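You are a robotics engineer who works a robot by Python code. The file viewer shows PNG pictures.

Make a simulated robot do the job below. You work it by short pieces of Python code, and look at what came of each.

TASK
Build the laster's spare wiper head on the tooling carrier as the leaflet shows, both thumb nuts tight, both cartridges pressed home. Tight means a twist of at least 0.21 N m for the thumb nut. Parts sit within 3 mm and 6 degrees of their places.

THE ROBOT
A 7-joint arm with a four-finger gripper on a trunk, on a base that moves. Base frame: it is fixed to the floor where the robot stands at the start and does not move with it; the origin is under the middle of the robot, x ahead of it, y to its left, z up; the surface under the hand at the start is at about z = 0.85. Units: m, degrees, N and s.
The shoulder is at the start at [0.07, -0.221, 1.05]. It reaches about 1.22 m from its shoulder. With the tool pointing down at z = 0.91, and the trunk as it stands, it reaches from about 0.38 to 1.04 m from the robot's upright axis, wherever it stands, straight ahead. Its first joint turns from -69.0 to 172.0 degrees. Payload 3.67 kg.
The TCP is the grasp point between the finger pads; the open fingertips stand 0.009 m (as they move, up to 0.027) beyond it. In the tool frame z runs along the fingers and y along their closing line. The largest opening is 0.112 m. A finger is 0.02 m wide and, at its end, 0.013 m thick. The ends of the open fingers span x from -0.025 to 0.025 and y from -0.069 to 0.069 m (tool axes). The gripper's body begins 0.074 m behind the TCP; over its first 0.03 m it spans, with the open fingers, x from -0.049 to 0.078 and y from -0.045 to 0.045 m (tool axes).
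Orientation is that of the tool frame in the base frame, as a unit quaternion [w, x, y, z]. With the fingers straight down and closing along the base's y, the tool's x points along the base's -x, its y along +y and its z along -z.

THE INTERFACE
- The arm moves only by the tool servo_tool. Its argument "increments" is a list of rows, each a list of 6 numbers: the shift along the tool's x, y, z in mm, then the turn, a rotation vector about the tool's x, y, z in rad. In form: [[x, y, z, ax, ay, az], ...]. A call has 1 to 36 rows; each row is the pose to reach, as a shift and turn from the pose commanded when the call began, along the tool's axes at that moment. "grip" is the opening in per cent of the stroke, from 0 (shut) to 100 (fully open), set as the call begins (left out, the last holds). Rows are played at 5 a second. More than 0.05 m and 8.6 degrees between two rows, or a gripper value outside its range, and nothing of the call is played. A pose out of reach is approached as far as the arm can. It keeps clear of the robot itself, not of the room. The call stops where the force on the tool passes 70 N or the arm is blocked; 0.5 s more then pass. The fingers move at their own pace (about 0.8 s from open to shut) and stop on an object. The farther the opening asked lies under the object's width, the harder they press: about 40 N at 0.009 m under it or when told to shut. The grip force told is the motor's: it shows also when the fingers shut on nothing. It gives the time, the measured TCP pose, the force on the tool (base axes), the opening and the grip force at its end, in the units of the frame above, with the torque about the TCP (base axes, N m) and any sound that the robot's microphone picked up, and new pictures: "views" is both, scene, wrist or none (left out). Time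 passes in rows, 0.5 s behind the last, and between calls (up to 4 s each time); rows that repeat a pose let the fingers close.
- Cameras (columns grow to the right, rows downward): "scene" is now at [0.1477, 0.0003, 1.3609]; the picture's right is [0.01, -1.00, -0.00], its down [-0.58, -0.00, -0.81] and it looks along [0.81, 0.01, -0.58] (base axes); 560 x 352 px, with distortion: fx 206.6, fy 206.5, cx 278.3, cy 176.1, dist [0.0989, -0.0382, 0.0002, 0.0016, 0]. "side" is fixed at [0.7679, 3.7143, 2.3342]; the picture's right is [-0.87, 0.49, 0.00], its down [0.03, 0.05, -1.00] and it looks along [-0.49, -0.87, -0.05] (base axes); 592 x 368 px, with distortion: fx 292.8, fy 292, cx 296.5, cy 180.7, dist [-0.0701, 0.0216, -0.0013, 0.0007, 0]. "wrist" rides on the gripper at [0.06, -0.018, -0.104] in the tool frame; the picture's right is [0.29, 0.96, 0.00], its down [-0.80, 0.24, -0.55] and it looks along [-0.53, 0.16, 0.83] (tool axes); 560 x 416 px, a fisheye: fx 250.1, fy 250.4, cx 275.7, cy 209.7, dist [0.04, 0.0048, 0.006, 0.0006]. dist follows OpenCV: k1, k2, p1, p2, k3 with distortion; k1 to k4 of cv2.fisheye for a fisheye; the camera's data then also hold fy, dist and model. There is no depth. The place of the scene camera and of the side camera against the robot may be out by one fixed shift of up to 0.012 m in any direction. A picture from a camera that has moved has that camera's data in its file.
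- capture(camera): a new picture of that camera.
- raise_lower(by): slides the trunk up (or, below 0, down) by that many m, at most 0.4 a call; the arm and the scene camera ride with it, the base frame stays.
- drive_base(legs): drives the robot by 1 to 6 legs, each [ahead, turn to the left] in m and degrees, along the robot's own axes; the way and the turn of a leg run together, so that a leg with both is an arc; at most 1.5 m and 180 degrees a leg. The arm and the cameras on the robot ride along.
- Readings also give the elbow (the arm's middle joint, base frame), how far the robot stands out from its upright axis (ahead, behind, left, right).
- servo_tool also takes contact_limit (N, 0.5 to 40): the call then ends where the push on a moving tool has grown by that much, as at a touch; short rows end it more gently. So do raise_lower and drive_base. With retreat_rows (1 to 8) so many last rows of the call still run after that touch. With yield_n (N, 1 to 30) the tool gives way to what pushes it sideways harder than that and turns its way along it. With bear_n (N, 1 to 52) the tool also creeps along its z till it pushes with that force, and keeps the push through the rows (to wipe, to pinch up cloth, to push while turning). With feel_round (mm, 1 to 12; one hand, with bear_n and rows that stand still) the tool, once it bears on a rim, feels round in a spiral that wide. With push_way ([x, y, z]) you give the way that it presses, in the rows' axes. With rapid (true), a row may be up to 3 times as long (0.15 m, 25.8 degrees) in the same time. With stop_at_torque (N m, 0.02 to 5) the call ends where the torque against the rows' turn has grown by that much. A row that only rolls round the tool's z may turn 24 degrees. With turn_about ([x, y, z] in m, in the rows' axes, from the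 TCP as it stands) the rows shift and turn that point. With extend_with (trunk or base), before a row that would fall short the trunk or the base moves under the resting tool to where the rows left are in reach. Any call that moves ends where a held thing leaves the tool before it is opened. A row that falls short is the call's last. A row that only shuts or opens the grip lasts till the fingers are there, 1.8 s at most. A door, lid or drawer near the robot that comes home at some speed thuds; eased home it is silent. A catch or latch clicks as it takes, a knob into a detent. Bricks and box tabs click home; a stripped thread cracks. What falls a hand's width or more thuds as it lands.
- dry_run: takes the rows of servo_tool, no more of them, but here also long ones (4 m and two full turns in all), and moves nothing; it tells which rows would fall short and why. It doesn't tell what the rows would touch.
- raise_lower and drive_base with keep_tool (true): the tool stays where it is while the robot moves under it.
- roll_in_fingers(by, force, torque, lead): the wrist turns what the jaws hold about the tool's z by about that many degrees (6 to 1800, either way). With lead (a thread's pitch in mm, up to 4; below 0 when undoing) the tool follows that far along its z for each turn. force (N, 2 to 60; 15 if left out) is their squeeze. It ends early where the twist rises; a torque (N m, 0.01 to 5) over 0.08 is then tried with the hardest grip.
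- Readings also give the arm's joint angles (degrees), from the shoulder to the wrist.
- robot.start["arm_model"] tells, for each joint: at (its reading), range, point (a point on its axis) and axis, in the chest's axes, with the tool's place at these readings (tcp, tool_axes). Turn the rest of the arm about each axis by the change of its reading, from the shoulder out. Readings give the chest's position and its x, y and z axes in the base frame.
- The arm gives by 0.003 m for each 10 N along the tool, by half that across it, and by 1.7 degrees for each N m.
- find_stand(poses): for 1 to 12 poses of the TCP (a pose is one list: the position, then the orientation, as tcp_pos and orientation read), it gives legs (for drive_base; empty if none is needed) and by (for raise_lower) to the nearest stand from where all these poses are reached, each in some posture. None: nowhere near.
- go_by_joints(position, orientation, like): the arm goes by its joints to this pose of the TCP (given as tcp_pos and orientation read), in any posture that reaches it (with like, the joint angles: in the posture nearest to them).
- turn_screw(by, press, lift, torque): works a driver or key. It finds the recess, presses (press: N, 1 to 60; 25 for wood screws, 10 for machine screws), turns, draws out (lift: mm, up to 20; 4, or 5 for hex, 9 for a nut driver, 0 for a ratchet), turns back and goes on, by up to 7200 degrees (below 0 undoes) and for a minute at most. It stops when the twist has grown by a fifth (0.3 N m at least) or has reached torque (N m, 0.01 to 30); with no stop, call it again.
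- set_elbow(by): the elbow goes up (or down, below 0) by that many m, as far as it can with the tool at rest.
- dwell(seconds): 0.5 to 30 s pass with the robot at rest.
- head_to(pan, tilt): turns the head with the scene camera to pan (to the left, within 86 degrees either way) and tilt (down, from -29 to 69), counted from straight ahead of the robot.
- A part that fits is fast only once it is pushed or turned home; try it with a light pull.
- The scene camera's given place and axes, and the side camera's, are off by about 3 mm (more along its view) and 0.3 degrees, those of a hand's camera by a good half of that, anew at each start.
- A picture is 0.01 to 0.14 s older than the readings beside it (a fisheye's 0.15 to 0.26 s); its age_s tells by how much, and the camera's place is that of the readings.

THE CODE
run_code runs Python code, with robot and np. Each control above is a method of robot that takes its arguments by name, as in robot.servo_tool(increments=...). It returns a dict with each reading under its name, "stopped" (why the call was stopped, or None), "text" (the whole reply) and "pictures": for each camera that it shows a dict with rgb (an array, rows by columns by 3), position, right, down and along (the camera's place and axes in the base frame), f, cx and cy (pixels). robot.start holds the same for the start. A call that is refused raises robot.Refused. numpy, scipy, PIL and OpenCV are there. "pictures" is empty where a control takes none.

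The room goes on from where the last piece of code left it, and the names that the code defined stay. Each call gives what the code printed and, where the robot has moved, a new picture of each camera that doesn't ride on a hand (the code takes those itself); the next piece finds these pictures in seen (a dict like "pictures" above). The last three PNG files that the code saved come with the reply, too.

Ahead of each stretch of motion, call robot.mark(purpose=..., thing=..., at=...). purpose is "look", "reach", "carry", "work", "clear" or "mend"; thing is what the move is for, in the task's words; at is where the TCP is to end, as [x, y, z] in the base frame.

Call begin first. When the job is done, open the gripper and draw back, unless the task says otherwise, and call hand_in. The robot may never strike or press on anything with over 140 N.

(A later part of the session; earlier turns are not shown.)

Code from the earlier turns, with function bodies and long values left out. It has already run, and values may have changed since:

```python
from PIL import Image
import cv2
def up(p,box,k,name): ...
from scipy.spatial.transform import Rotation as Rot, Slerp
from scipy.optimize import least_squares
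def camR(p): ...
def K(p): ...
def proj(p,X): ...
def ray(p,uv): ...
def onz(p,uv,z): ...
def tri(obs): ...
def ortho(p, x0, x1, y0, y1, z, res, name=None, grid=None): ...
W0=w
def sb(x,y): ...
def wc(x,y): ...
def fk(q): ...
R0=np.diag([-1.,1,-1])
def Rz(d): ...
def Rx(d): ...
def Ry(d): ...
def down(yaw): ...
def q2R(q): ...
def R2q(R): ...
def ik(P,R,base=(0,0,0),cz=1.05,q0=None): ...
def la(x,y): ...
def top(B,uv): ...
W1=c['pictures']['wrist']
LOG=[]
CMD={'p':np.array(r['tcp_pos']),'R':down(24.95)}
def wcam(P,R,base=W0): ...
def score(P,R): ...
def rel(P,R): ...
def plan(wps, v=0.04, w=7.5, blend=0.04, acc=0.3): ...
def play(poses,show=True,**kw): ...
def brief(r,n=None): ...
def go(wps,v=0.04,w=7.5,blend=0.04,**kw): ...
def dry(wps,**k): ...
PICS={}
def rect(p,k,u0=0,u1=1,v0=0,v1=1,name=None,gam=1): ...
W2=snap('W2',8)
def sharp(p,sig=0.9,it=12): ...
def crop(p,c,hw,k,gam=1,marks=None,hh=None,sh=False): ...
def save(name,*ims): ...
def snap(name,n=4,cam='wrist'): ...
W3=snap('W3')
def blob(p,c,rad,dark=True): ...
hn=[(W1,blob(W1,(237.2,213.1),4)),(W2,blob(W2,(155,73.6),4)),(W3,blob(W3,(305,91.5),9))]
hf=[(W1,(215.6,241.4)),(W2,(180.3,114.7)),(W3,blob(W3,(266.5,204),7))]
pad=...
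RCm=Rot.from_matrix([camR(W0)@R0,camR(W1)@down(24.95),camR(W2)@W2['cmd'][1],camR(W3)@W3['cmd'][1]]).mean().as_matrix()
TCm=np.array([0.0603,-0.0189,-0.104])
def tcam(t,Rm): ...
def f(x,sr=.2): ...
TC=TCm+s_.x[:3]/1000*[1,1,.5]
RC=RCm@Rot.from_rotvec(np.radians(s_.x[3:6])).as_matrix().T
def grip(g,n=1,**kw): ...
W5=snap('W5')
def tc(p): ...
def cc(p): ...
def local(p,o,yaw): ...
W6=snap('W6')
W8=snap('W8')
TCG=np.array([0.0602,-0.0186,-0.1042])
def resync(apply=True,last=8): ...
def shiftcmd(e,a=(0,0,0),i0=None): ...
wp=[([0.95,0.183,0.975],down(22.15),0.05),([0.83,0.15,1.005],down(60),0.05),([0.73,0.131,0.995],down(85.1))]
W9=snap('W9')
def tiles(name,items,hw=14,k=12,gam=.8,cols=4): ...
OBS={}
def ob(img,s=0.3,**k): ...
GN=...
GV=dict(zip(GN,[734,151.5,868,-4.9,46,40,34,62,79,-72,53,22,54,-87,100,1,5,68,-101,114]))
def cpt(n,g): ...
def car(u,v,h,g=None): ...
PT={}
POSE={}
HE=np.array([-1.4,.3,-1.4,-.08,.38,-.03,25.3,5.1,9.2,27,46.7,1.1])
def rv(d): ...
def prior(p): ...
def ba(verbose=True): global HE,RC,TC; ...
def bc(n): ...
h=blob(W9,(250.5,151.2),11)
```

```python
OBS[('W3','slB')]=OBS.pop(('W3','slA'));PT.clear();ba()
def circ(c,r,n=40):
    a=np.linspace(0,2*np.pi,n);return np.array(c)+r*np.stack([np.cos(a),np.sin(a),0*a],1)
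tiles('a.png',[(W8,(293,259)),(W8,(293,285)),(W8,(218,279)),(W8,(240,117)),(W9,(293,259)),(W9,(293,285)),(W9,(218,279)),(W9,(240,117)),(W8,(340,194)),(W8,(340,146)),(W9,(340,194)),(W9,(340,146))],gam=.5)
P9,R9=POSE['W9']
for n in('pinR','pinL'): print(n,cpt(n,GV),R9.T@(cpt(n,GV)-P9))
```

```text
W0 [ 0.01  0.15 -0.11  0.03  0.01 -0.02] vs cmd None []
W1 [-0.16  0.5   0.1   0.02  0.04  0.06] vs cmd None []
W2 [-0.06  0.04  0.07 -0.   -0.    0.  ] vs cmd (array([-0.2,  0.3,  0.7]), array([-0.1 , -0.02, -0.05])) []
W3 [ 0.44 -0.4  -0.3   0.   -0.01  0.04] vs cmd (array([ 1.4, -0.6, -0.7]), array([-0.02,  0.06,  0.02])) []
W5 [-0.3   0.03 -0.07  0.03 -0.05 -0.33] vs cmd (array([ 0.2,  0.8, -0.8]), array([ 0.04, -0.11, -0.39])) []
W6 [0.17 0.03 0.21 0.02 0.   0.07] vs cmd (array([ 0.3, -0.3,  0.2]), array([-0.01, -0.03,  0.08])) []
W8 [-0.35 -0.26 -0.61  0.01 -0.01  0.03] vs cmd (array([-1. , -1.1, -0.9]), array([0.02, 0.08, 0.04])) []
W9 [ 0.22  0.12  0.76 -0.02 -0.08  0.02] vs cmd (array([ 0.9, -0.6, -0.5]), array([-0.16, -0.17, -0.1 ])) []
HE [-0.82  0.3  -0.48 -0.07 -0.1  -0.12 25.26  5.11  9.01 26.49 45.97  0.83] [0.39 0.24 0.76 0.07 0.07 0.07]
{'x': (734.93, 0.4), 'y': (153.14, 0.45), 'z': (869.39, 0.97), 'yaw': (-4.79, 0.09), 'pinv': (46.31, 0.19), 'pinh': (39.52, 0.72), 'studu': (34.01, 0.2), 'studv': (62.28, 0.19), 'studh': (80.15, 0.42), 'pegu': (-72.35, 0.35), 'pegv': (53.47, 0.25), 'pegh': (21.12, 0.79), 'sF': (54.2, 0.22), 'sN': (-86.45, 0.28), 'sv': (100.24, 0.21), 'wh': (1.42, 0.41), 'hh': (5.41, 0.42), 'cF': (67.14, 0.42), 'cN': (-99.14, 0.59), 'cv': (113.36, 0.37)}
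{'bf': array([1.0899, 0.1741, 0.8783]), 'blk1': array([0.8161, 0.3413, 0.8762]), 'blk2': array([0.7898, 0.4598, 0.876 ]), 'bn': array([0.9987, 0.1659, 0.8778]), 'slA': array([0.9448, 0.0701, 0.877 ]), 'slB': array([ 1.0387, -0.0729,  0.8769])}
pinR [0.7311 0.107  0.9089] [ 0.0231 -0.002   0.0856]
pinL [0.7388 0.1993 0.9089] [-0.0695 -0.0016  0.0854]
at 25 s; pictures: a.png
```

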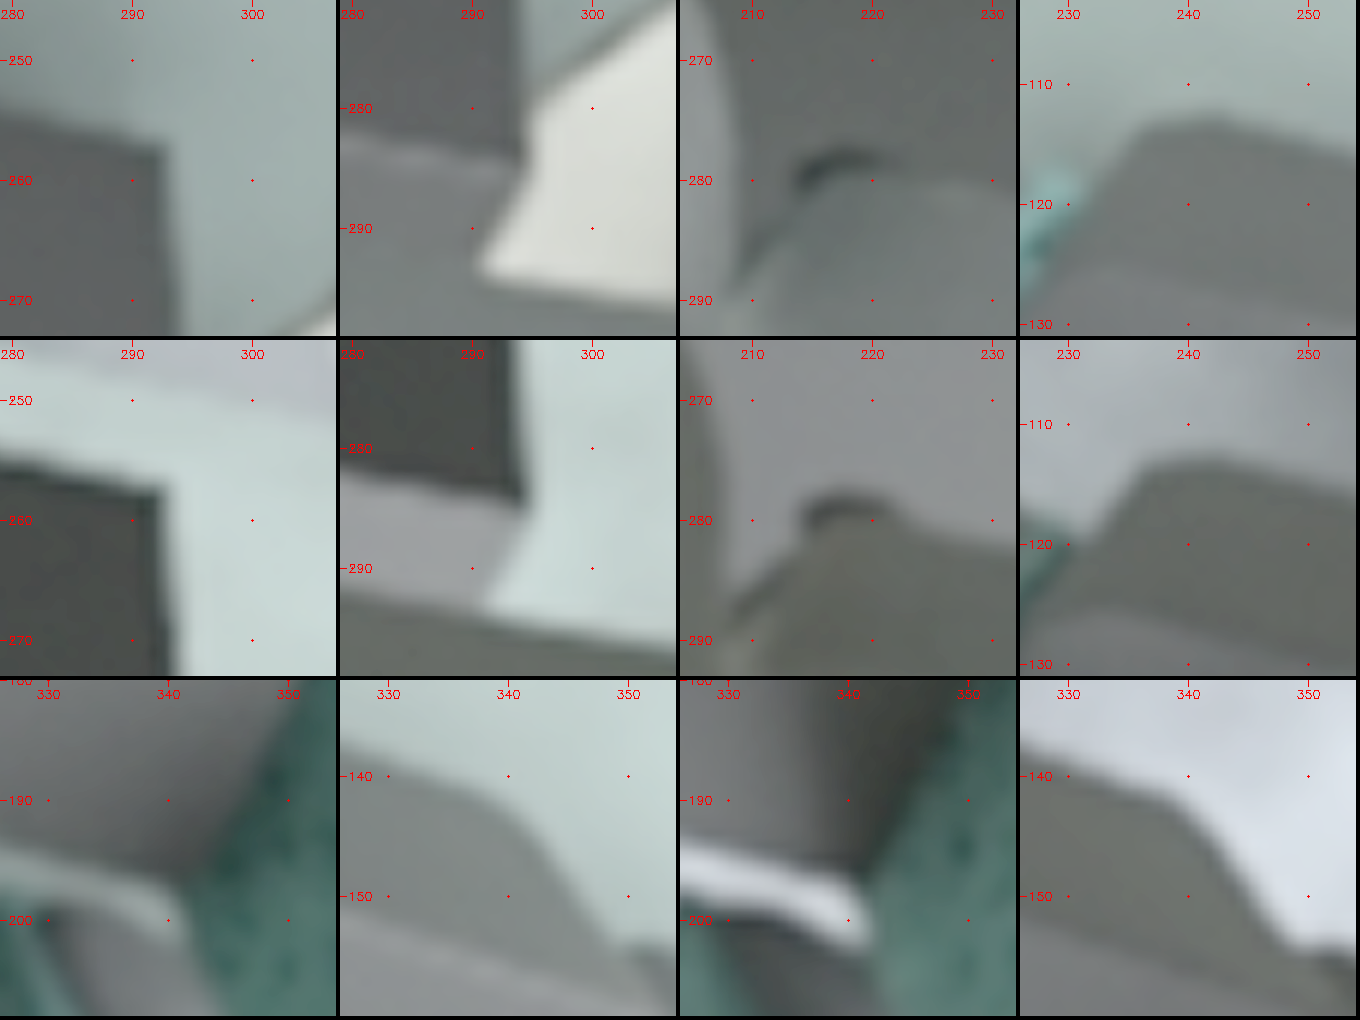

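```python
for z in (0,.001,.002,.003):
    A=onz(tc(W9),h,z);B=onz(tc(W9),(218.5,280.7),z);print(z,A,B,np.linalg.norm(A-B))
A=onz(tc(W9),h,.002);B=onz(tc(W9),(218.5,280.7),.002)
def place2(img,A,B,Pa,Pb):
    # commanded pose that brings tool points A,B over base points Pa,Pb (z: A at Pa's height)
    P,R=POSE[img];pc,Rc=PICS[img]['cmd'];d=R0@(B-A);e=Pb-Pa
    yaw=np.degrees(np.arctan2(e[1],e[0])-np.arctan2(d[1],d[0]));Rt=down(yaw)
    Pt=(Pa+Pb)/2-Rt@(A+B)/2
    return Pt-(P-pc),(R@Rc.T).T@Rt,yaw
Pt,Rt,yaw=place2('W9',A,B,cpt('pinbR',GV),cpt('pinbL',GV));Pt=Pt+[0,0,.028];print(Pt,yaw)
robot.mark(purpose='carry',thing='U-shaped pad of the wiper head',at=list(Pt))
r=go([(Pt+[0,0,0.07],Rt,0.015),(Pt+[0,0,0.045],Rt)],v=0.02)
def line(P,step=0.005,R=None):
    R=CMD['R'] if R is None else R
    n=max(1,int(np.ceil(np.linalg.norm(P-CMD['p'])/step)));return [(CMD['p']+(P-CMD['p'])*k/n,R) for k in range(1,n+1)]
W10=snap('W10',2)
r=play(line(Pt-[0,0,0.004]),contact_limit=6)
W11=snap('W11');up(W11,None,2,'a.png')
```

```text
0 [ 0.0191 -0.0181  0.    ] [-0.0713 -0.018   0.    ] 0.09031560312759525
0.001 [ 0.0187 -0.0181  0.001 ] [-0.0725 -0.018   0.001 ] 0.09117999943070261
0.002 [ 0.0183 -0.0181  0.002 ] [-0.0738 -0.018   0.002 ] 0.09204439573380993
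0.003 [ 0.0179 -0.0181  0.003 ] [-0.075 -0.018  0.003] 0.09290879203691728
[0.7137 0.1276 0.8999] 85.17280879592983
rows 7 t 26.6 stopped: None | tcp [0.7146 0.1297 0.943 ] err mm [ 0.9  2.1 -1.9] deg [ 0.09 -0.1  -0.38]
   F [-0.7, -0.1, -1.2] T [-0.04, 0.01, -0.03] grip 0.064 40.1 q [137.5, 39.2, 44.7, 117.9, -61.6, -66.1, -2.0] chest z 1.0507
   >> joints allow a turn about the tool's z of: [240.0, -170.0]
W10 cam in cmd tool [  59.   -17.4 -103.4] rot [0.03 0.13 0.33] pix sd 2.76
rows 10 t 27.7 stopped: stopped in row 3: the force on the tool changed by as much as was asked; the commanded pose now lies on the row's line, as far along as the tool got | tcp [0.7144 0.1296 0.9398] err mm [ 0.7  2.  -0. ] deg [-0.25 -0.41 -0.38]
   F [0.9, -0.3, -0.7] T [-0.13, -0.01, -0.05] grip 0.064 39.4 q [137.5, 38.8, 44.3, 118.0, -62.0, -65.8, -1.7] chest z 1.0507
   >> joints allow a turn about the tool's z of: [240.0, -180.0]
   >> stopped in row 3: the force on the tool changed by as much as was asked; the commanded pose now lies on the row's line, as far along as the tool got
W11 cam in cmd tool [  59.5  -17.4 -103.8] rot [0.36 0.38 0.49] pix sd 3.55
at 28 s; pictures: scene, side, a.png
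```

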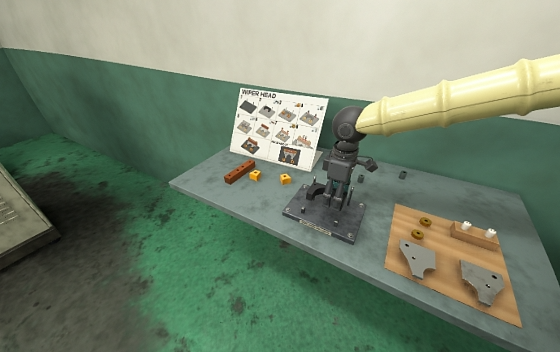

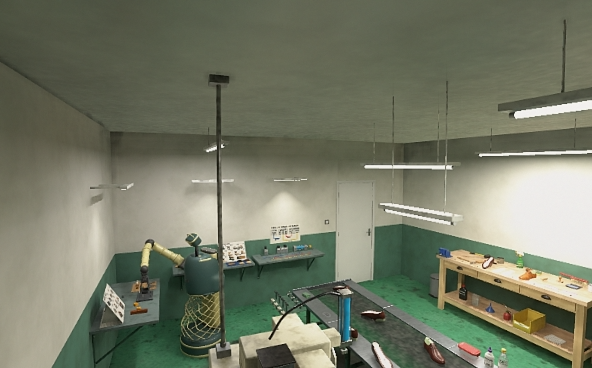

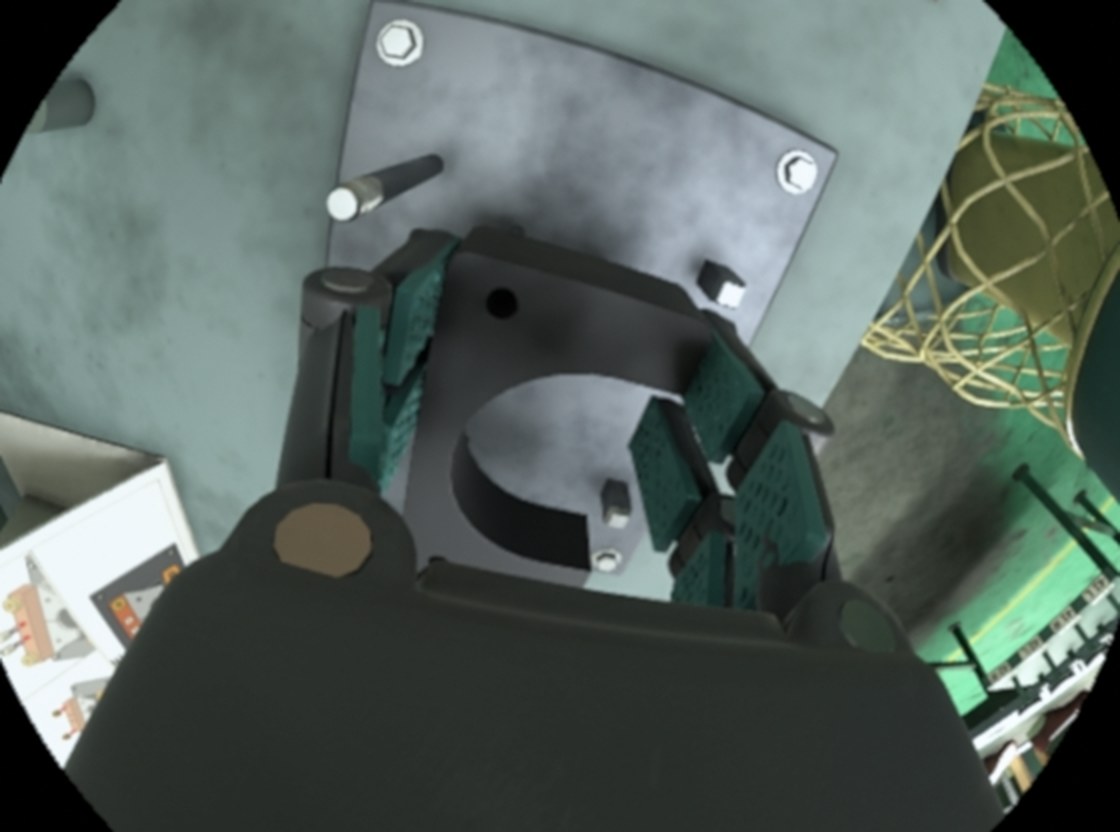

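```python
def gray(p,ch=None):
    g=p['rgb'].astype(np.float32)
    return g.mean(2) if ch is None else g@np.float32(ch)
def samp(p,g,X):
    uv=proj(p,X).astype(np.float32);sh=uv.shape[:-1];uv=uv.reshape(-1,sh[-1],2)
    return cv2.remap(g,uv[...,0],uv[...,1],cv2.INTER_CUBIC,borderMode=cv2.BORDER_REPLICATE).reshape(sh)
def fitcirc(p,c,r,sign=1,search=.003,sq=None,ch=None,arc=(0,360),fixr=False):
    # sign +1: brighter inside. sq: yaw of a square with half side r
    g=gray(p,ch);c=np.array(c,float);a=np.radians(np.linspace(*arc,48,endpoint=False))
    if sq is None: N=np.stack([np.cos(a),np.sin(a),0*a],1);U=N.copy()
    else:
        N=[];U=[]
        for k in range(4):
            for t in np.linspace(-.6,.6,8): N.append(Rz(sq+90*k)@[1,0,0]);U.append(Rz(sq+90*k)@[1,t,0])
        N=np.array(N);U=np.array(U)
    px=np.linalg.norm(c-p['position'])/p['f'];s=np.arange(-search,search+1e-9,px/2)
    D=np.array([[x,y,0] for x in s for y in s]);X=c+D[:,None]+r*U[None]
    sc=sign*(samp(p,g,X-N*px)-samp(p,g,X+N*px));sc=(np.sign(sc)*np.sqrt(np.abs(sc))).mean(1);c=c+D[np.argmax(sc)]
    t=np.linspace(-2*px,2*px,33)
    for it in range(3):
        X=c+r*U[:,None]+N[:,None]*t[None,:,None];d=sign*(samp(p,g,X-N[:,None]*px*.6)-samp(p,g,X+N[:,None]*px*.6))
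        k=d.argmax(1);wt=np.clip(d.max(1),0,None)*((k>0)&(k<32));wt=np.minimum(wt/(np.median(wt)+1e-6),1)
        dd=np.clip(d-.6*d.max(1,keepdims=True),0,None);e=(dd*t).sum(1)/(dd.sum(1)+1e-9)
        M=np.c_[N[:,:2],np.ones(len(N))*(0 if fixr else 1)];w_=wt.copy()
        for j in range(6):
            x=np.linalg.lstsq(M*w_[:,None],e*w_,rcond=None)[0];res=(e-M@x)/px;w_=wt/np.sqrt(1+(res/.25)**2)
        c=c+[x[0],x[1],0];r+=x[2]
    return c,r,float(np.median(np.abs(res))),float(np.median(d.max(1)))
def sqr(c,r,yaw): return np.array([np.array(c)+Rz(yaw)@[a*r,b*r,0] for a,b in[(1,1),(1,-1),(-1,-1),(-1,1),(1,1)]])
RAD={'wash':(.008,1),'hex':(.0046,1),'stud':(.0033,1),'peg':(.0037,1),'sl':(.004,-1)}
def auto(img,names,name='a.png',search=.003):
    p=wcam(*(POSE[img] if img in POSE else prior(PICS[img])[:2]),base=PICS[img]);it=[]
    for n in names:
        sg=None
        if n[0]=='-': n=n[1:];sg=-1
        b=[k for k in RAD if n.startswith(k)][0];X=cpt(n,GV) if n not in PT else PT[n];sq=GV['yaw'] if b=='peg' else None
        c,r_,res,con=fitcirc(p,X,RAD[b][0],sg or RAD[b][1],search,sq)
        ok=res<.4 and con>4 and abs(r_/RAD[b][0]-1)<.2
        print(' ',n,np.round((c-X)*1000,2)[:2],'r',round(r_*1000,2),'res',round(res,2),'con',round(con),'' if ok else 'LEFT OUT')
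        if ok: OBS[(img,n)]=(proj(p,c),.3)
        else: OBS.pop((img,n),None)
        it.append((p,proj(p,c),[circ(c,r_) if sq is None else sqr(c,r_,sq)]))
    if name: tiles(name,it,hw=16,k=8,cols=5)
auto('W11',['washFR','washNR','washNL','studR','pegR','pegL'],search=.003)
auto('W10',['washFR','washNR','washNL','studR','pegR','pegL'],'b.png')
auto('W9',['washFR','washNR','washNL','studR','pegR'],'c.png')
ba(False)
for im in('W9','W10','W11'):
    P_,R_=POSE[im];print(im,(P_-PICS[im]['cmd'][0])*1000,[R_.T@(cpt(n,GV)-P_) for n in('pinR','pinL')],blob(PICS[im],(250.5,151.2),11))
print(onz(tc(W9),h,.002),onz(tc(W9),(218.5,280.7),.002))
```

```text
washFR [0.49 0.69] r 7.62 res 0.07 con 60 
  washNR [0.7  0.34] r 7.65 res 0.08 con 50 
  washNL [0.87 1.04] r 8.37 res 0.25 con 28 
  studR [0.7  0.55] r 3.09 res 0.07 con 78 
  pegR [0.52 0.72] r 3.72 res 0.09 con 66 
  pegL [0.23 0.99] r 3.72 res 0.1 con 31 
  washFR [0.48 1.45] r 7.58 res 0.07 con 66 
  washNR [2.03 0.95] r 7.68 res 0.11 con 51 
  washNL [ 1.9  -0.61] r 8.17 res 0.21 con 32 
  studR [0.41 0.89] r 3.06 res 0.08 con 88 
  pegR [1.54 0.9 ] r 3.85 res 0.08 con 72 
  pegL [ 1.42 -0.32] r 3.67 res 0.08 con 41 
  washFR [-0.12  0.06] r 7.77 res 0.05 con 57 
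  washNR [-0.17 -0.28] r 7.75 res 0.1 con 47 
  washNL [-0.11 -0.07] r 8.09 res 0.22 con 34 
  studR [0.03 0.11] r 3.09 res 0.07 con 73 
  pegR [-0.14  0.08] r 3.8 res 0.07 con 72 
W11 [-0.23 -0.15 -0.4  -0.04 -0.02  0.01] vs cmd (array([-0. ,  0.7, -0.6]), array([-0.23, -0.24, -0.24])) []
HE [-0.91  0.46 -0.25 -0.06 -0.1  -0.07 25.21  5.09  9.01 26.35 45.87  0.74] [0.35 0.23 0.74 0.07 0.06 0.07]
{'x': (735.28, 0.33), 'y': (153.59, 0.41), 'z': (869.1, 0.94), 'yaw': (-4.81, 0.08), 'pinv': (46.3, 0.19), 'pinh': (39.42, 0.72), 'studu': (33.92, 0.19), 'studv': (62.25, 0.17), 'studh': (80.11, 0.41), 'pegu': (-72.33, 0.25), 'pegv': (53.32, 0.15), 'pegh': (21.23, 0.48), 'sF': (54.06, 0.21), 'sN': (-86.28, 0.26), 'sv': (100.2, 0.19), 'wh': (1.3, 0.39), 'hh': (5.35, 0.41), 'cF': (67.07, 0.42), 'cN': (-99.05, 0.58), 'cv': (113.28, 0.36)}
W9 [ 1.2327 -0.2755 -0.8047] [array([ 0.023 , -0.0019,  0.0857]), array([-0.0696, -0.0016,  0.0855])] [250.4595 151.4401]
W10 [-0.4441  0.4778  0.3442] [array([ 0.0191, -0.0199,  0.0366]), array([-0.0735, -0.0197,  0.0369])] [250.5166 151.4258]
W11 [-0.0073  0.6812 -0.646 ] [array([ 0.0192, -0.0194,  0.0307]), array([-0.0734, -0.0191,  0.0306])] [250.4267 151.4255]
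[ 0.0183 -0.018   0.002 ] [-0.0736 -0.018   0.002 ]
at 28 s; pictures: a.png, b.png, c.png
```

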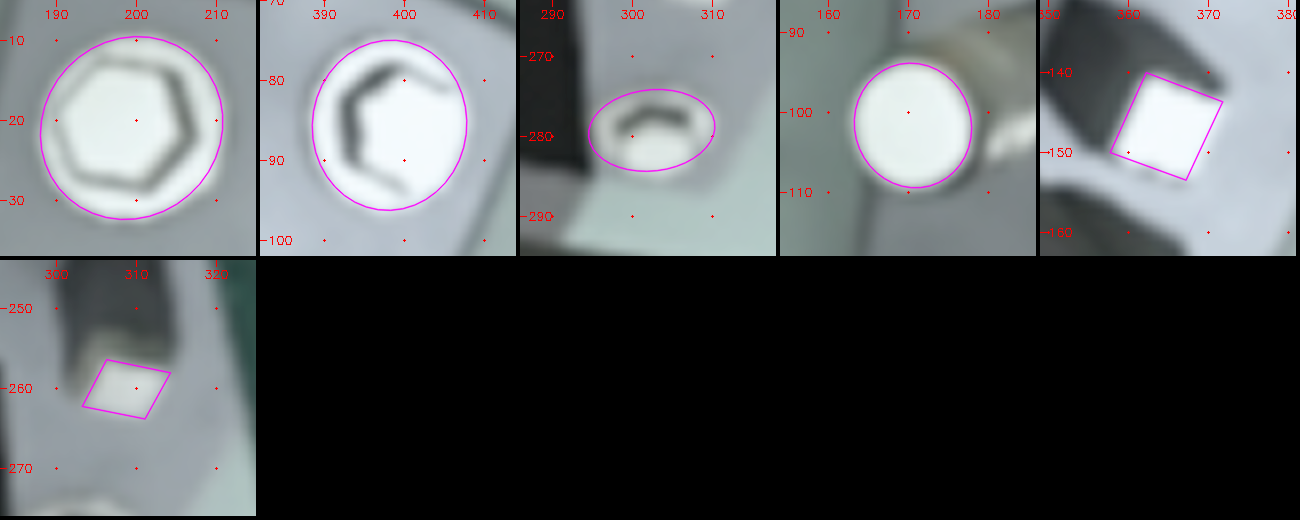

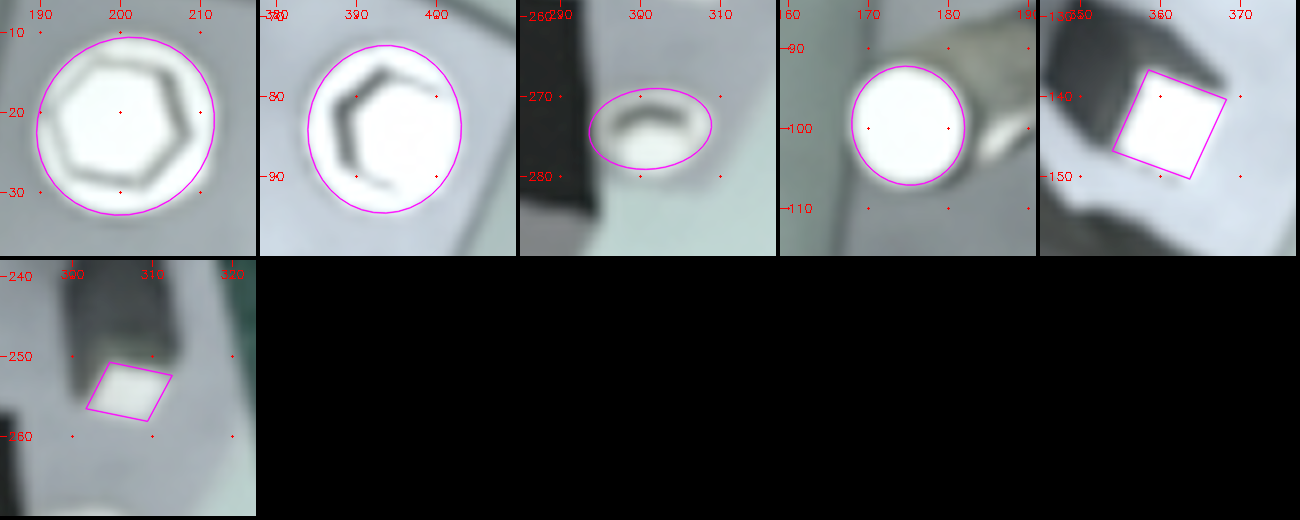

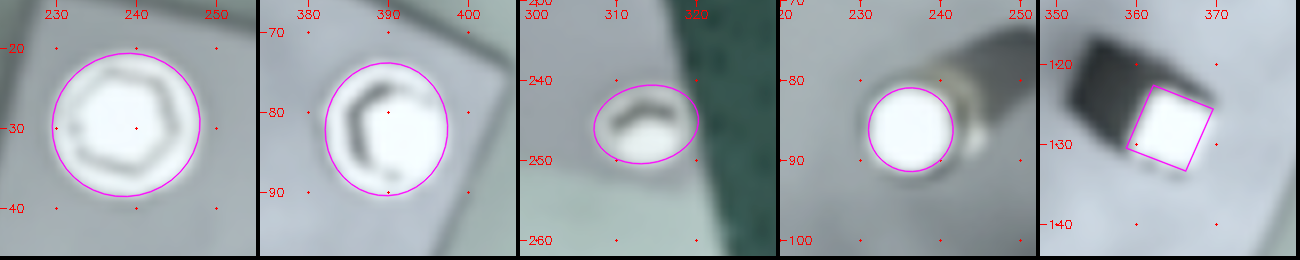

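```python
RAD['wash']=(.0077,1);RAD['stud']=(.0031,1)
def reg(img):
    P0,R0_,k=prior(PICS[img]);ns=[n for j,n in OBS if j==img and (n in PT or cpt(n,GV) is not None)]
    X=np.array([PT[n] if n in PT else cpt(n,GV) for n in ns]);UV=np.array([OBS[(img,n)][0] for n in ns]);SG=np.array([OBS[(img,n)][1] for n in ns])[:,None]
    def F(x): return np.r_[((proj(wcam(P0+x[:3]/1000,rv(x[3:])@R0_),X)-UV)/SG).ravel(),x/np.r_[[.9]*3,[.15]*3]/k]
    s=least_squares(F,np.zeros(6),loss='soft_l1',f_scale=2);P,R=P0+s.x[:3]/1000,rv(s.x[3:])@R0_;POSE[img]=(P,R)
    print(img,'n',len(ns),'vs cmd',np.round((P-PICS[img]['cmd'][0])*1000,2),np.round(np.degrees(Rot.from_matrix(R@PICS[img]['cmd'][1].T).as_rotvec()),2),'max res',round(np.abs(s.fun[:-6]).max(),1))
    return P,R
r=play([(CMD['p']+CMD['R']@[0.0006,-0.0015,-0.001],CMD['R'])])
W12=snap('W12',2);auto('W12',['washFR','washNR','washNL','studR','pegR','pegL'],None);P_,R_=reg('W12')
ee=[R_.T@(cpt(n,GV)-P_)-a for n,a in(('pinR',[.0185,-.018,.03]),('pinL',[-.0738,-.018,.03]))];print(ee)
if np.abs(np.array(ee)[:,:2]).max()<0.0007:
    r=play(line(np.r_[CMD['p'][:2],0.895]),contact_limit=6)
    W13=snap('W13');up(W13,None,2,'a.png')
```

```text
rows 1 t 28.3 stopped: None | tcp [0.7149 0.1288 0.9401] err mm [-0.3  1.9 -0.7] deg [-0.16 -0.33 -0.38]
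   F [0.3, 0.5, -0.8] T [-0.03, -0.01, -0.04] grip 0.064 39.8 q [137.6, 38.9, 44.3, 118.1, -61.9, -65.8, -1.8] chest z 1.0506
   >> joints allow a turn about the tool's z of: [240.0, -170.0]
W12 cam in cmd tool [  59.8  -16.6 -103.9] rot [0.23 0.31 0.35] pix sd 1.2
  washFR [1.54 0.02] r 7.65 res 0.06 con 64 
  washNR [ 0.89 -0.26] r 7.69 res 0.07 con 54 
  washNL [1.11 1.27] r 8.38 res 0.23 con 29 
  studR [1.78 0.04] r 3.1 res 0.04 con 79 
  pegR [1.15 0.2 ] r 3.84 res 0.09 con 69 
  pegL [0.92 1.11] r 3.72 res 0.08 con 33 
W12 n 6 vs cmd [-1.84  0.85 -1.24] [-0.18 -0.19 -0.22] max res 0.7
[array([ 0.0001, -0.0017,  0.001 ]), array([-0.0002, -0.0015,  0.001 ])]
at 28 s; pictures: scene, side
```

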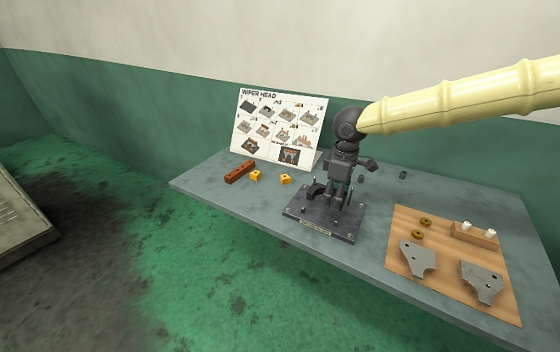

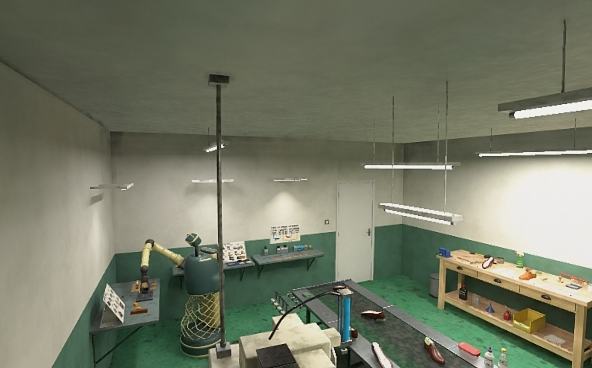

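```python
W13=snap('W13',3);auto('W13',['washFR','washNR','washNL','studR','pegR','pegL'],None);P_,R_=reg('W13')
ee=[R_.T@(cpt(n,GV)-P_)-a for n,a in(('pinR',[.0185,-.018,.03]),('pinL',[-.0738,-.018,.03]))];print(ee)
ch=np.mean([l[2]['chest position'] for l in LOG],0);print(ch,np.std([l[2]['chest position'] for l in LOG],0))
Rch=Rot.from_matrix([np.array(l[2]['chest axes']).T for l in LOG]).mean().as_matrix()
for p_,R_,r_ in LOG:
    a,b,_=fk(r_['joint angles']);print(np.round((np.array(r_['tcp_pos'])-p_)*1000,1),np.round((ch+Rch@a-p_)*1000,1),np.round(np.degrees(Rot.from_matrix(Rch@b@R_.T).as_rotvec()),2),np.round((np.array(r_['chest position'])-ch)*1000,1))
```

```text
W13 cam in cmd tool [  59.8  -16.6 -103.9] rot [0.23 0.31 0.35] pix sd 4.36
  washFR [1.54 0.02] r 7.65 res 0.06 con 63 
  washNR [ 0.89 -0.26] r 7.69 res 0.08 con 53 
  washNL [1.11 1.26] r 8.39 res 0.18 con 27 
  studR [1.77 0.04] r 3.1 res 0.05 con 78 
  pegR [1.16 0.2 ] r 3.82 res 0.08 con 67 
  pegL [0.92 1.11] r 3.73 res 0.08 con 33 
W13 n 6 vs cmd [-1.84  0.85 -1.24] [-0.18 -0.19 -0.22] max res 0.8
[array([ 0.0001, -0.0017,  0.001 ]), array([-0.0002, -0.0015,  0.001 ])]
[0.0683 0.0148 1.0503] [0.0004 0.0003 0.0006]
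[ 0.  -0.1  0.9] [0.8 1.3 2.1] [-0.3  -0.06 -0.1 ] [-1.1  0.3 -1.5]
[ 1.3  0.5 -0.1] [ 1.7 -0.5 -1. ] [-0.11  0.18 -0.05] [0.1 0.7 1.1]
[-0.6 -1.5 -0.1] [0.5 0.6 1.1] [-0.06  0.18 -0.2 ] [-0.5 -0.5 -0.6]
[0.9 0.7 0.2] [0.1 1.8 1.7] [-0.01  0.29 -0.25] [-0.6 -0.5 -0.6]
[ 0.7  2.1 -0.5] [ 0.4  2.6 -0.1] [-0.03 -0.16 -0.07] [ 0.5  0.2 -0. ]
[-0.2 -0.2  0.8] [0.8 0.9 0.7] [-0.08 -0.13  0.08] [ 0.2  0.1 -0. ]
[1.2 0.2 2.4] [0.7 0.9 1. ] [-0.08  0.05 -0.01] [0.1 0.  0.2]
[0.9 0.4 2.6] [0.2 1.8 0.9] [-0.13  0.03  0.07] [ 0.1 -0.1  0.2]
[-0.  -0.3  0.5] [ 0.2 -0.2  0.1] [ 0.03  0.06 -0.05] [ 0.3 -0.1  0.2]
[ 1.2  0.1 -1.5] [ 2.7  0.7 -0.6] [-0.19 -0.2  -0.2 ] [ 0.2 -0.1 -0. ]
[ 0.9  2.1 -1.9] [ 1.4  2.4 -1.6] [ 0.05 -0.06 -0.4 ] [0.4 0.  0.4]
[ 0.7  2.  -0. ] [1.8 2.4 0.1] [-0.3  -0.4  -0.41] [ 0.3 -0.1  0.4]
[-0.3  1.9 -0.7] [-0.5  2.7 -0.2] [-0.22 -0.33 -0.34] [ 0.2 -0.1  0.3]
at 28 s; pictures: none, as the robot has not moved
```

```python
for k in [k for k in OBS if k[0]=='W13']: OBS.pop(k)
def err(img,feats,pairs):
    snap(img,2);auto(img,feats,None);P_,R_=reg(img)
    ee=np.array([R_.T@((cpt(n,GV) if isinstance(n,str) else n)-P_)-a for n,a in pairs]);print('target minus hole, tool mm',np.round(ee*1000,2));return ee
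r=play([(CMD['p']+CMD['R']@[0.0,-0.0014,0],CMD['R'])])
FE=['washFR','washNR','washNL','studR','pegR','pegL'];PR=(('pinR',[.0185,-.018,.03]),('pinL',[-.0738,-.018,.03]))
ee=err('W14',FE,PR)
if np.abs(ee[:,:2]).max()<0.0007:
    r=play(line(np.r_[CMD['p'][:2],0.895]),contact_limit=6)
    W15=snap('W15');up(W15,None,2,'a.png')
```

```text
rows 1 t 29.0 stopped: None | tcp [0.7154 0.1286 0.9411] err mm [-1.2  1.9  0.3] deg [-0.24 -0.24 -0.38]
   F [-0.7, -0.1, -1.3] T [-0.03, 0.02, 0.0] grip 0.064 39.7 q [137.5, 38.9, 44.2, 118.0, -61.9, -65.8, -1.9] chest z 1.0507
   >> joints allow a turn about the tool's z of: [240.0, -170.0]
W14 cam in cmd tool [  59.8  -15.9 -103.6] rot [0.34 0.26 0.46] pix sd 2.74
  washFR [ 0.62 -0.29] r 7.63 res 0.06 con 65 
  washNR [ 0.18 -0.47] r 7.63 res 0.11 con 52 
  washNL [0.73 0.96] r 8.73 res 0.25 con 29 
  studR [ 0.75 -0.23] r 3.12 res 0.06 con 78 
  pegR [ 0.4  -0.17] r 3.79 res 0.08 con 66 
  pegL [0.19 0.49] r 3.7 res 0.07 con 34 
W14 n 6 vs cmd [-1.56  1.04 -0.76] [-0.18 -0.18 -0.23] max res 1.6
target minus hole, tool mm [[ 0.33 -0.06  1.52]
 [ 0.03  0.18  1.48]]
rows 10 t 31.6 stopped: stopped in row 10: the force on the tool changed by as much as was asked; the commanded pose now lies on the row's line, as far along as the tool got | tcp [0.7162 0.1279 0.9007] err mm [-0.4  1.2 -0. ] deg [-0.24 -0.24 -0.38]
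   F [0.2, 0.1, 1.6] T [-0.06, 0.1, -0.03] grip 0.064 39.7 q [134.6, 38.5, 43.0, 118.7, -65.2, -62.8, -0.3] chest z 1.0507
   >> joints allow a turn about the tool's z of: [240.0, -170.0]
   >> stopped in row 10: the force on the tool changed by as much as was asked; the commanded pose now lies on the row's line, as far along as the tool got
W15 cam in cmd tool [  58.9  -16.7 -102.9] rot [0.34 0.39 0.39] pix sd 1.37
at 32 s; pictures: scene, side, a.png
```

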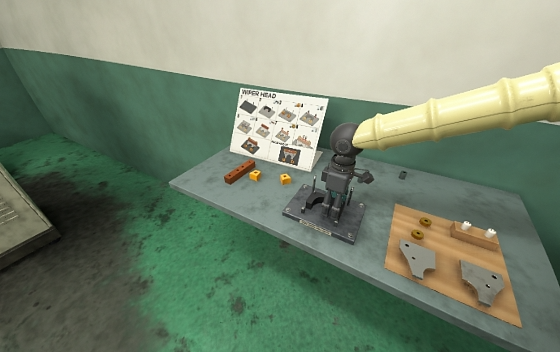

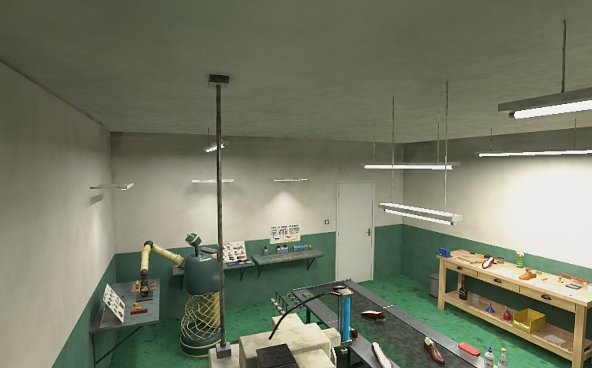

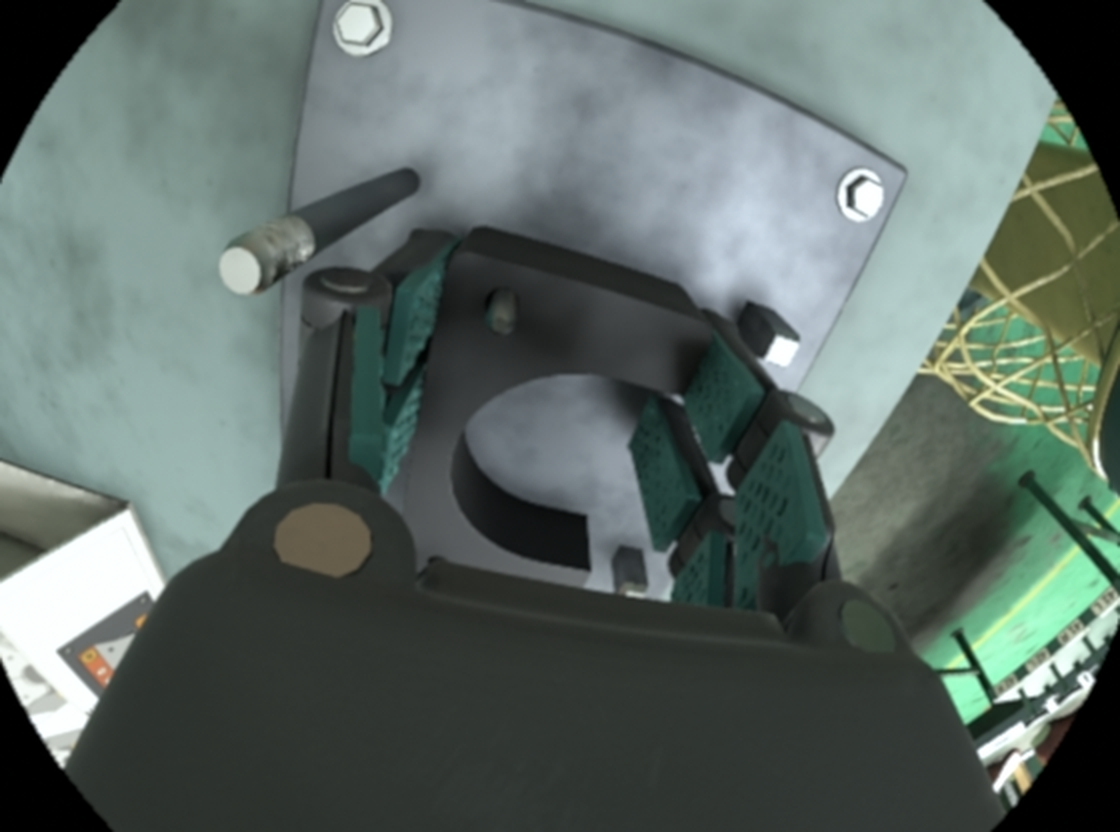

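```python
auto('W15',['washNR','studR','pegR'],None);reg('W15')
def oo(img,c,hw=.03,res=.00016,z=None,yaw=0,grid=.01):
    p=bc(img) if img in POSE else cc(PICS[img])
    return ortho(local(p,c,yaw),-hw,hw,-hw,hw,c[2] if z is None else z,res,None,grid)
save('a.png',*[oo(i,PT['blk1']) for i in('W1','W5','W6','W8')])
save('b.png',*[oo(i,PT['blk2']) for i in('W0','W5','W6')])
print(PT)
for n,a in dict(barF=[('W5',(476.3,276.2)),('W6',(519.5,269.5)),('W8',(539,285.3))],barFm=[('W5',(499.6,263.1)),('W6',(545.5,250.5))]).items():
    print(n,tri([(bc(i),blob(PICS[i],u,4)) for i,u in a]))
print([onz(bc('W5'),blob(W5,u,4),.88) for u in[(476.3,276.2),(499.6,263.1),(514,255),(534.7,242.4)]])
```

```text
washNR [-0.3  -0.23] r 7.7 res 0.11 con 65 
  studR [1.08 0.15] r 3.07 res 0.07 con 51 
  pegR [-0.48  0.52] r 3.87 res 0.13 con 66 
W15 n 3 vs cmd [-0.83  0.93 -1.61] [-0.21 -0.2  -0.2 ] max res 1.7
{'bf': array([1.0899, 0.1742, 0.8783]), 'blk1': array([0.8165, 0.3415, 0.876 ]), 'blk2': array([0.7903, 0.46  , 0.8757]), 'bn': array([0.9988, 0.166 , 0.8777]), 'slA': array([0.9449, 0.0704, 0.8769]), 'slB': array([ 1.0387, -0.0728,  0.8767])}
barF (array([0.8477, 0.5198, 0.8797]), [array([-0.03,  0.03]), array([ 0.07, -0.09]), array([-0.05,  0.06])])
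barFm (array([0.8014, 0.5263, 0.88  ]), [array([-0.05,  0.03]), array([ 0.06, -0.04])])
[array([0.8478, 0.5191, 0.88  ]), array([0.8013, 0.5263, 0.88  ]), array([0.7714, 0.5314, 0.88  ]), array([0.725 , 0.5381, 0.88  ])]
at 32 s; pictures: a.png, b.png
```

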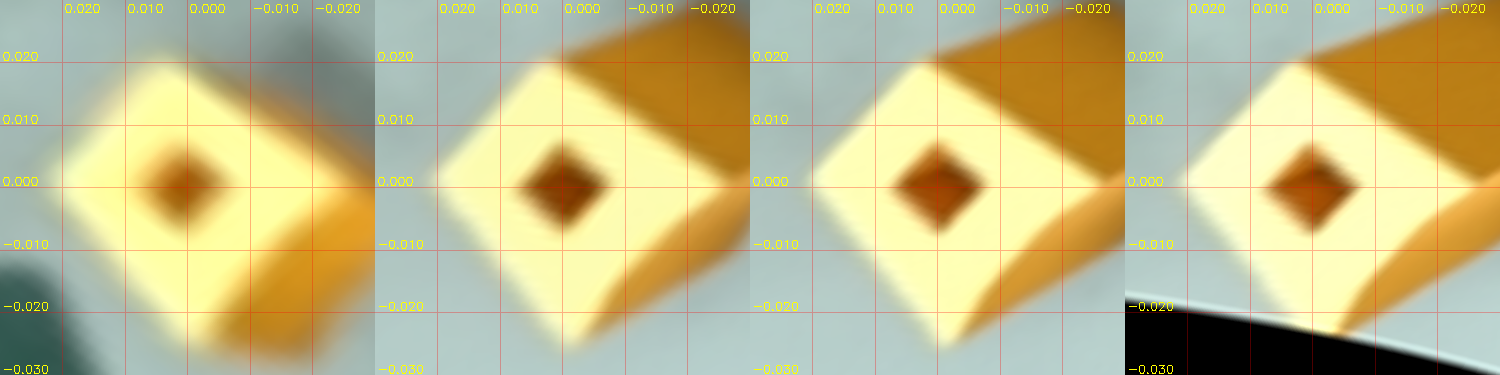

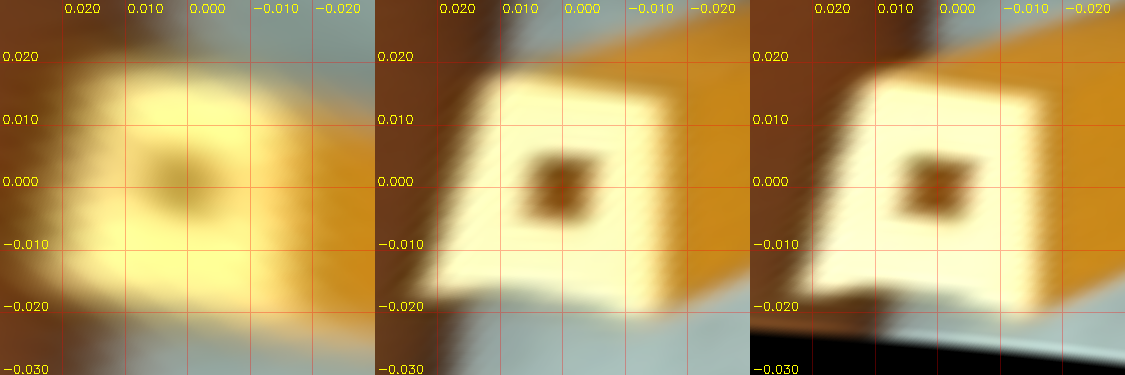

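```python
def hold(n): return [(CMD['p'].copy(),CMD['R'].copy())]*n
robot.mark(purpose='clear',thing='U-shaped pad of the wiper head',at=list(CMD['p']+[0,0,0.09]))
r=grip(62)
Gb=np.r_[PT['blk2'][:2],0.881]+down(83)@[0.0035,0.00175,0]
robot.mark(purpose='reach',thing='first yellow side block',at=list(Gb))
wp=[(np.r_[CMD['p'][:2],1.005],CMD['R'],0.025,0.03),([0.765,0.33,1.005],down(83),0.06),(Gb+[0,0,0.045],down(83))]
r=go(wp)
W16=snap('W16');up(W16,None,2,'a.png');save('b.png',oo('W16',PT['blk2'],res=.0001,yaw=-7,grid=.005))
```

```text
rows 1 t 32.5 stopped: None | tcp [0.7159 0.1278 0.9007] err mm [-0.7  1.1 -0. ] deg [ 0.01 -0.01 -0.3 ]
   F [0.0, -0.5, -0.2] T [0.06, 0.0, 0.02] grip 0.0695 0.0 q [134.5, 38.6, 43.1, 118.7, -65.1, -62.7, -0.4] chest z 1.0508
   >> mean force: [0.13, -0.14, 0.08]
   >> joints allow a turn about the tool's z of: [240.0, -170.0]
rows 16 t 36.1 stopped: None | tcp [0.7913 0.4565 0.9276] err mm [ 3.1 -0.3  1.6] deg [-0.09 -0.08 -0.22]
   F [1.0, 0.4, 0.3] T [-0.03, -0.01, -0.02] grip 0.0688 0.0 q [119.1, 6.0, 53.6, 74.4, -51.1, -70.8, -6.1] chest z 1.0508
   >> joints allow a turn about the tool's z of: [200.0, -170.0]
W16 cam in cmd tool [  60.7  -18.7 -104.2] rot [0.07 0.13 0.19] pix sd 3.83
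at 36 s; pictures: scene, side, a.png, b.png
```

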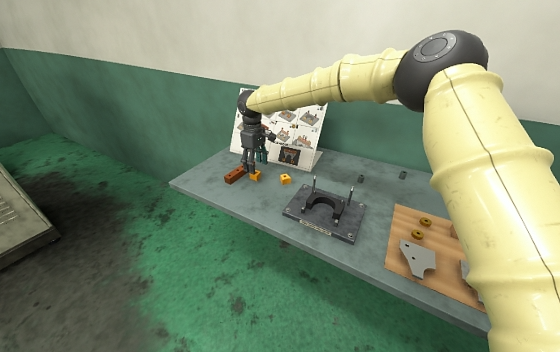

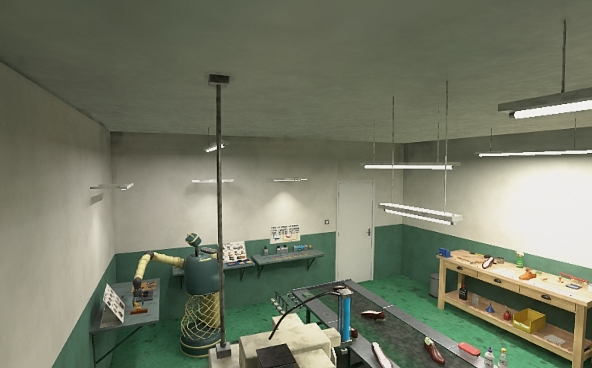

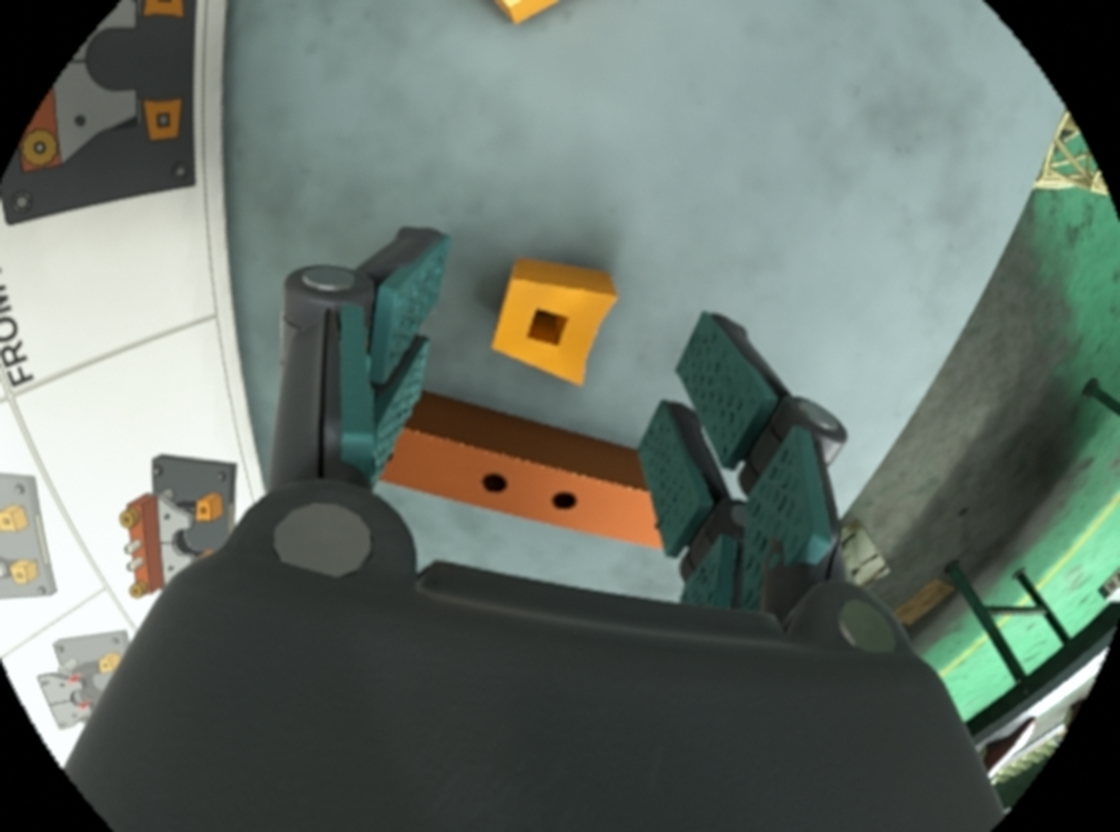

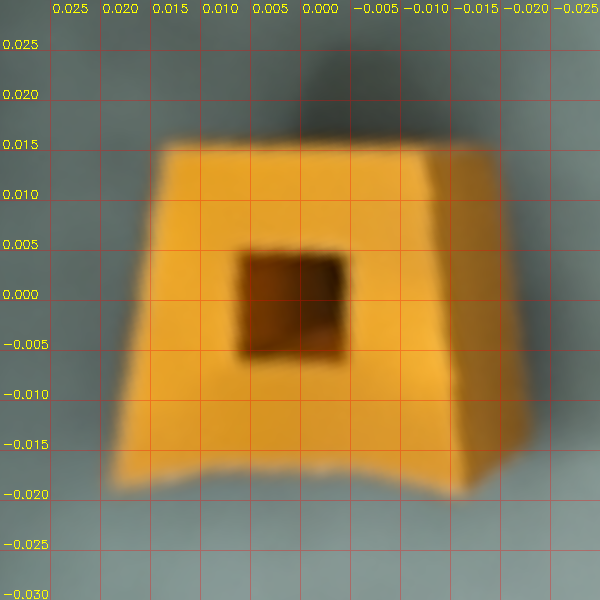

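```python
Gb2=Gb+Rz(-7)@[-0.0005,0.0008,0]
r=go([(Gb2,down(82.2))],v=0.02)
r=grip(0)
YC=GV['yaw'];Pt=cpt('pegR',GV)-down(YC)@[-0.0035,-0.00175,0];Pt[2]=0.901
robot.mark(purpose='carry',thing='first yellow side block',at=list(Pt))
wp=[(Gb2+[0,0,0.06],down(82.2),0.03,0.03),([0.69,0.30,0.975],down(40),0.08),(Pt+[0,0,0.06],down(YC),0.025),(Pt+[0,0,0.029],down(YC),None,0.02)]
r=go(wp)
W17=snap('W17');up(W17,None,2,'a.png')
def ot(img,z,c=(0,0),hw=.03,res=.0001,grid=.005):
    # tool-frame plan view; shown as for yaw 0: up = -x tool, left = +y tool
    p=wcam(np.zeros(3),R0,base=PICS[img]);return ortho(p,-c[0]-hw,-c[0]+hw,c[1]-hw,c[1]+hw,-z,res,None,grid)
save('b.png',ot('W17',.005))
```

```text
rows 6 t 37.7 stopped: None | tcp [0.7881 0.46   0.8808] err mm [ 0.3  2.4 -0.2] deg [-0.09 -0.08  0.1 ]
   F [0.2, 0.3, -0.2] T [0.01, -0.01, -0.04] grip 0.0688 0.2 q [116.7, 5.4, 52.3, 75.2, -52.6, -67.6, -4.5] chest z 1.0508
   >> joints allow a turn about the tool's z of: [200.0, -170.0]
rows 1 t 38.7 stopped: None | tcp [0.7884 0.4596 0.8809] err mm [ 0.6  2.  -0.1] deg [ 0.    0.   -0.15]
   F [-1.4, 0.5, 0.8] T [-0.02, 0.01, -0.01] grip 0.0353 40.0 q [116.8, 5.4, 52.2, 75.2, -52.4, -67.5, -4.4] chest z 1.0508
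   >> mean force: [-0.27, 0.11, 0.2]
   >> joints allow a turn about the tool's z of: [200.0, -170.0]
rows 17 t 42.6 stopped: None | tcp [0.6562 0.1087 0.9302] err mm [0.8 0.1 0.2] deg [-0.23 -0.1  -0.12]
   F [0.1, 0.4, -0.2] T [0.0, -0.01, 0.0] grip 0.0353 39.1 q [153.7, 23.1, 23.9, 126.4, -44.9, -45.9, 78.2] chest z 1.0503
   >> joints allow a turn about the tool's z of: [150.0, -270.0]
W17 cam in cmd tool [  59.1  -18.7 -103.9] rot [0.35 0.01 0.09] pix sd 5.53
at 43 s; pictures: scene, side, a.png, b.png
```

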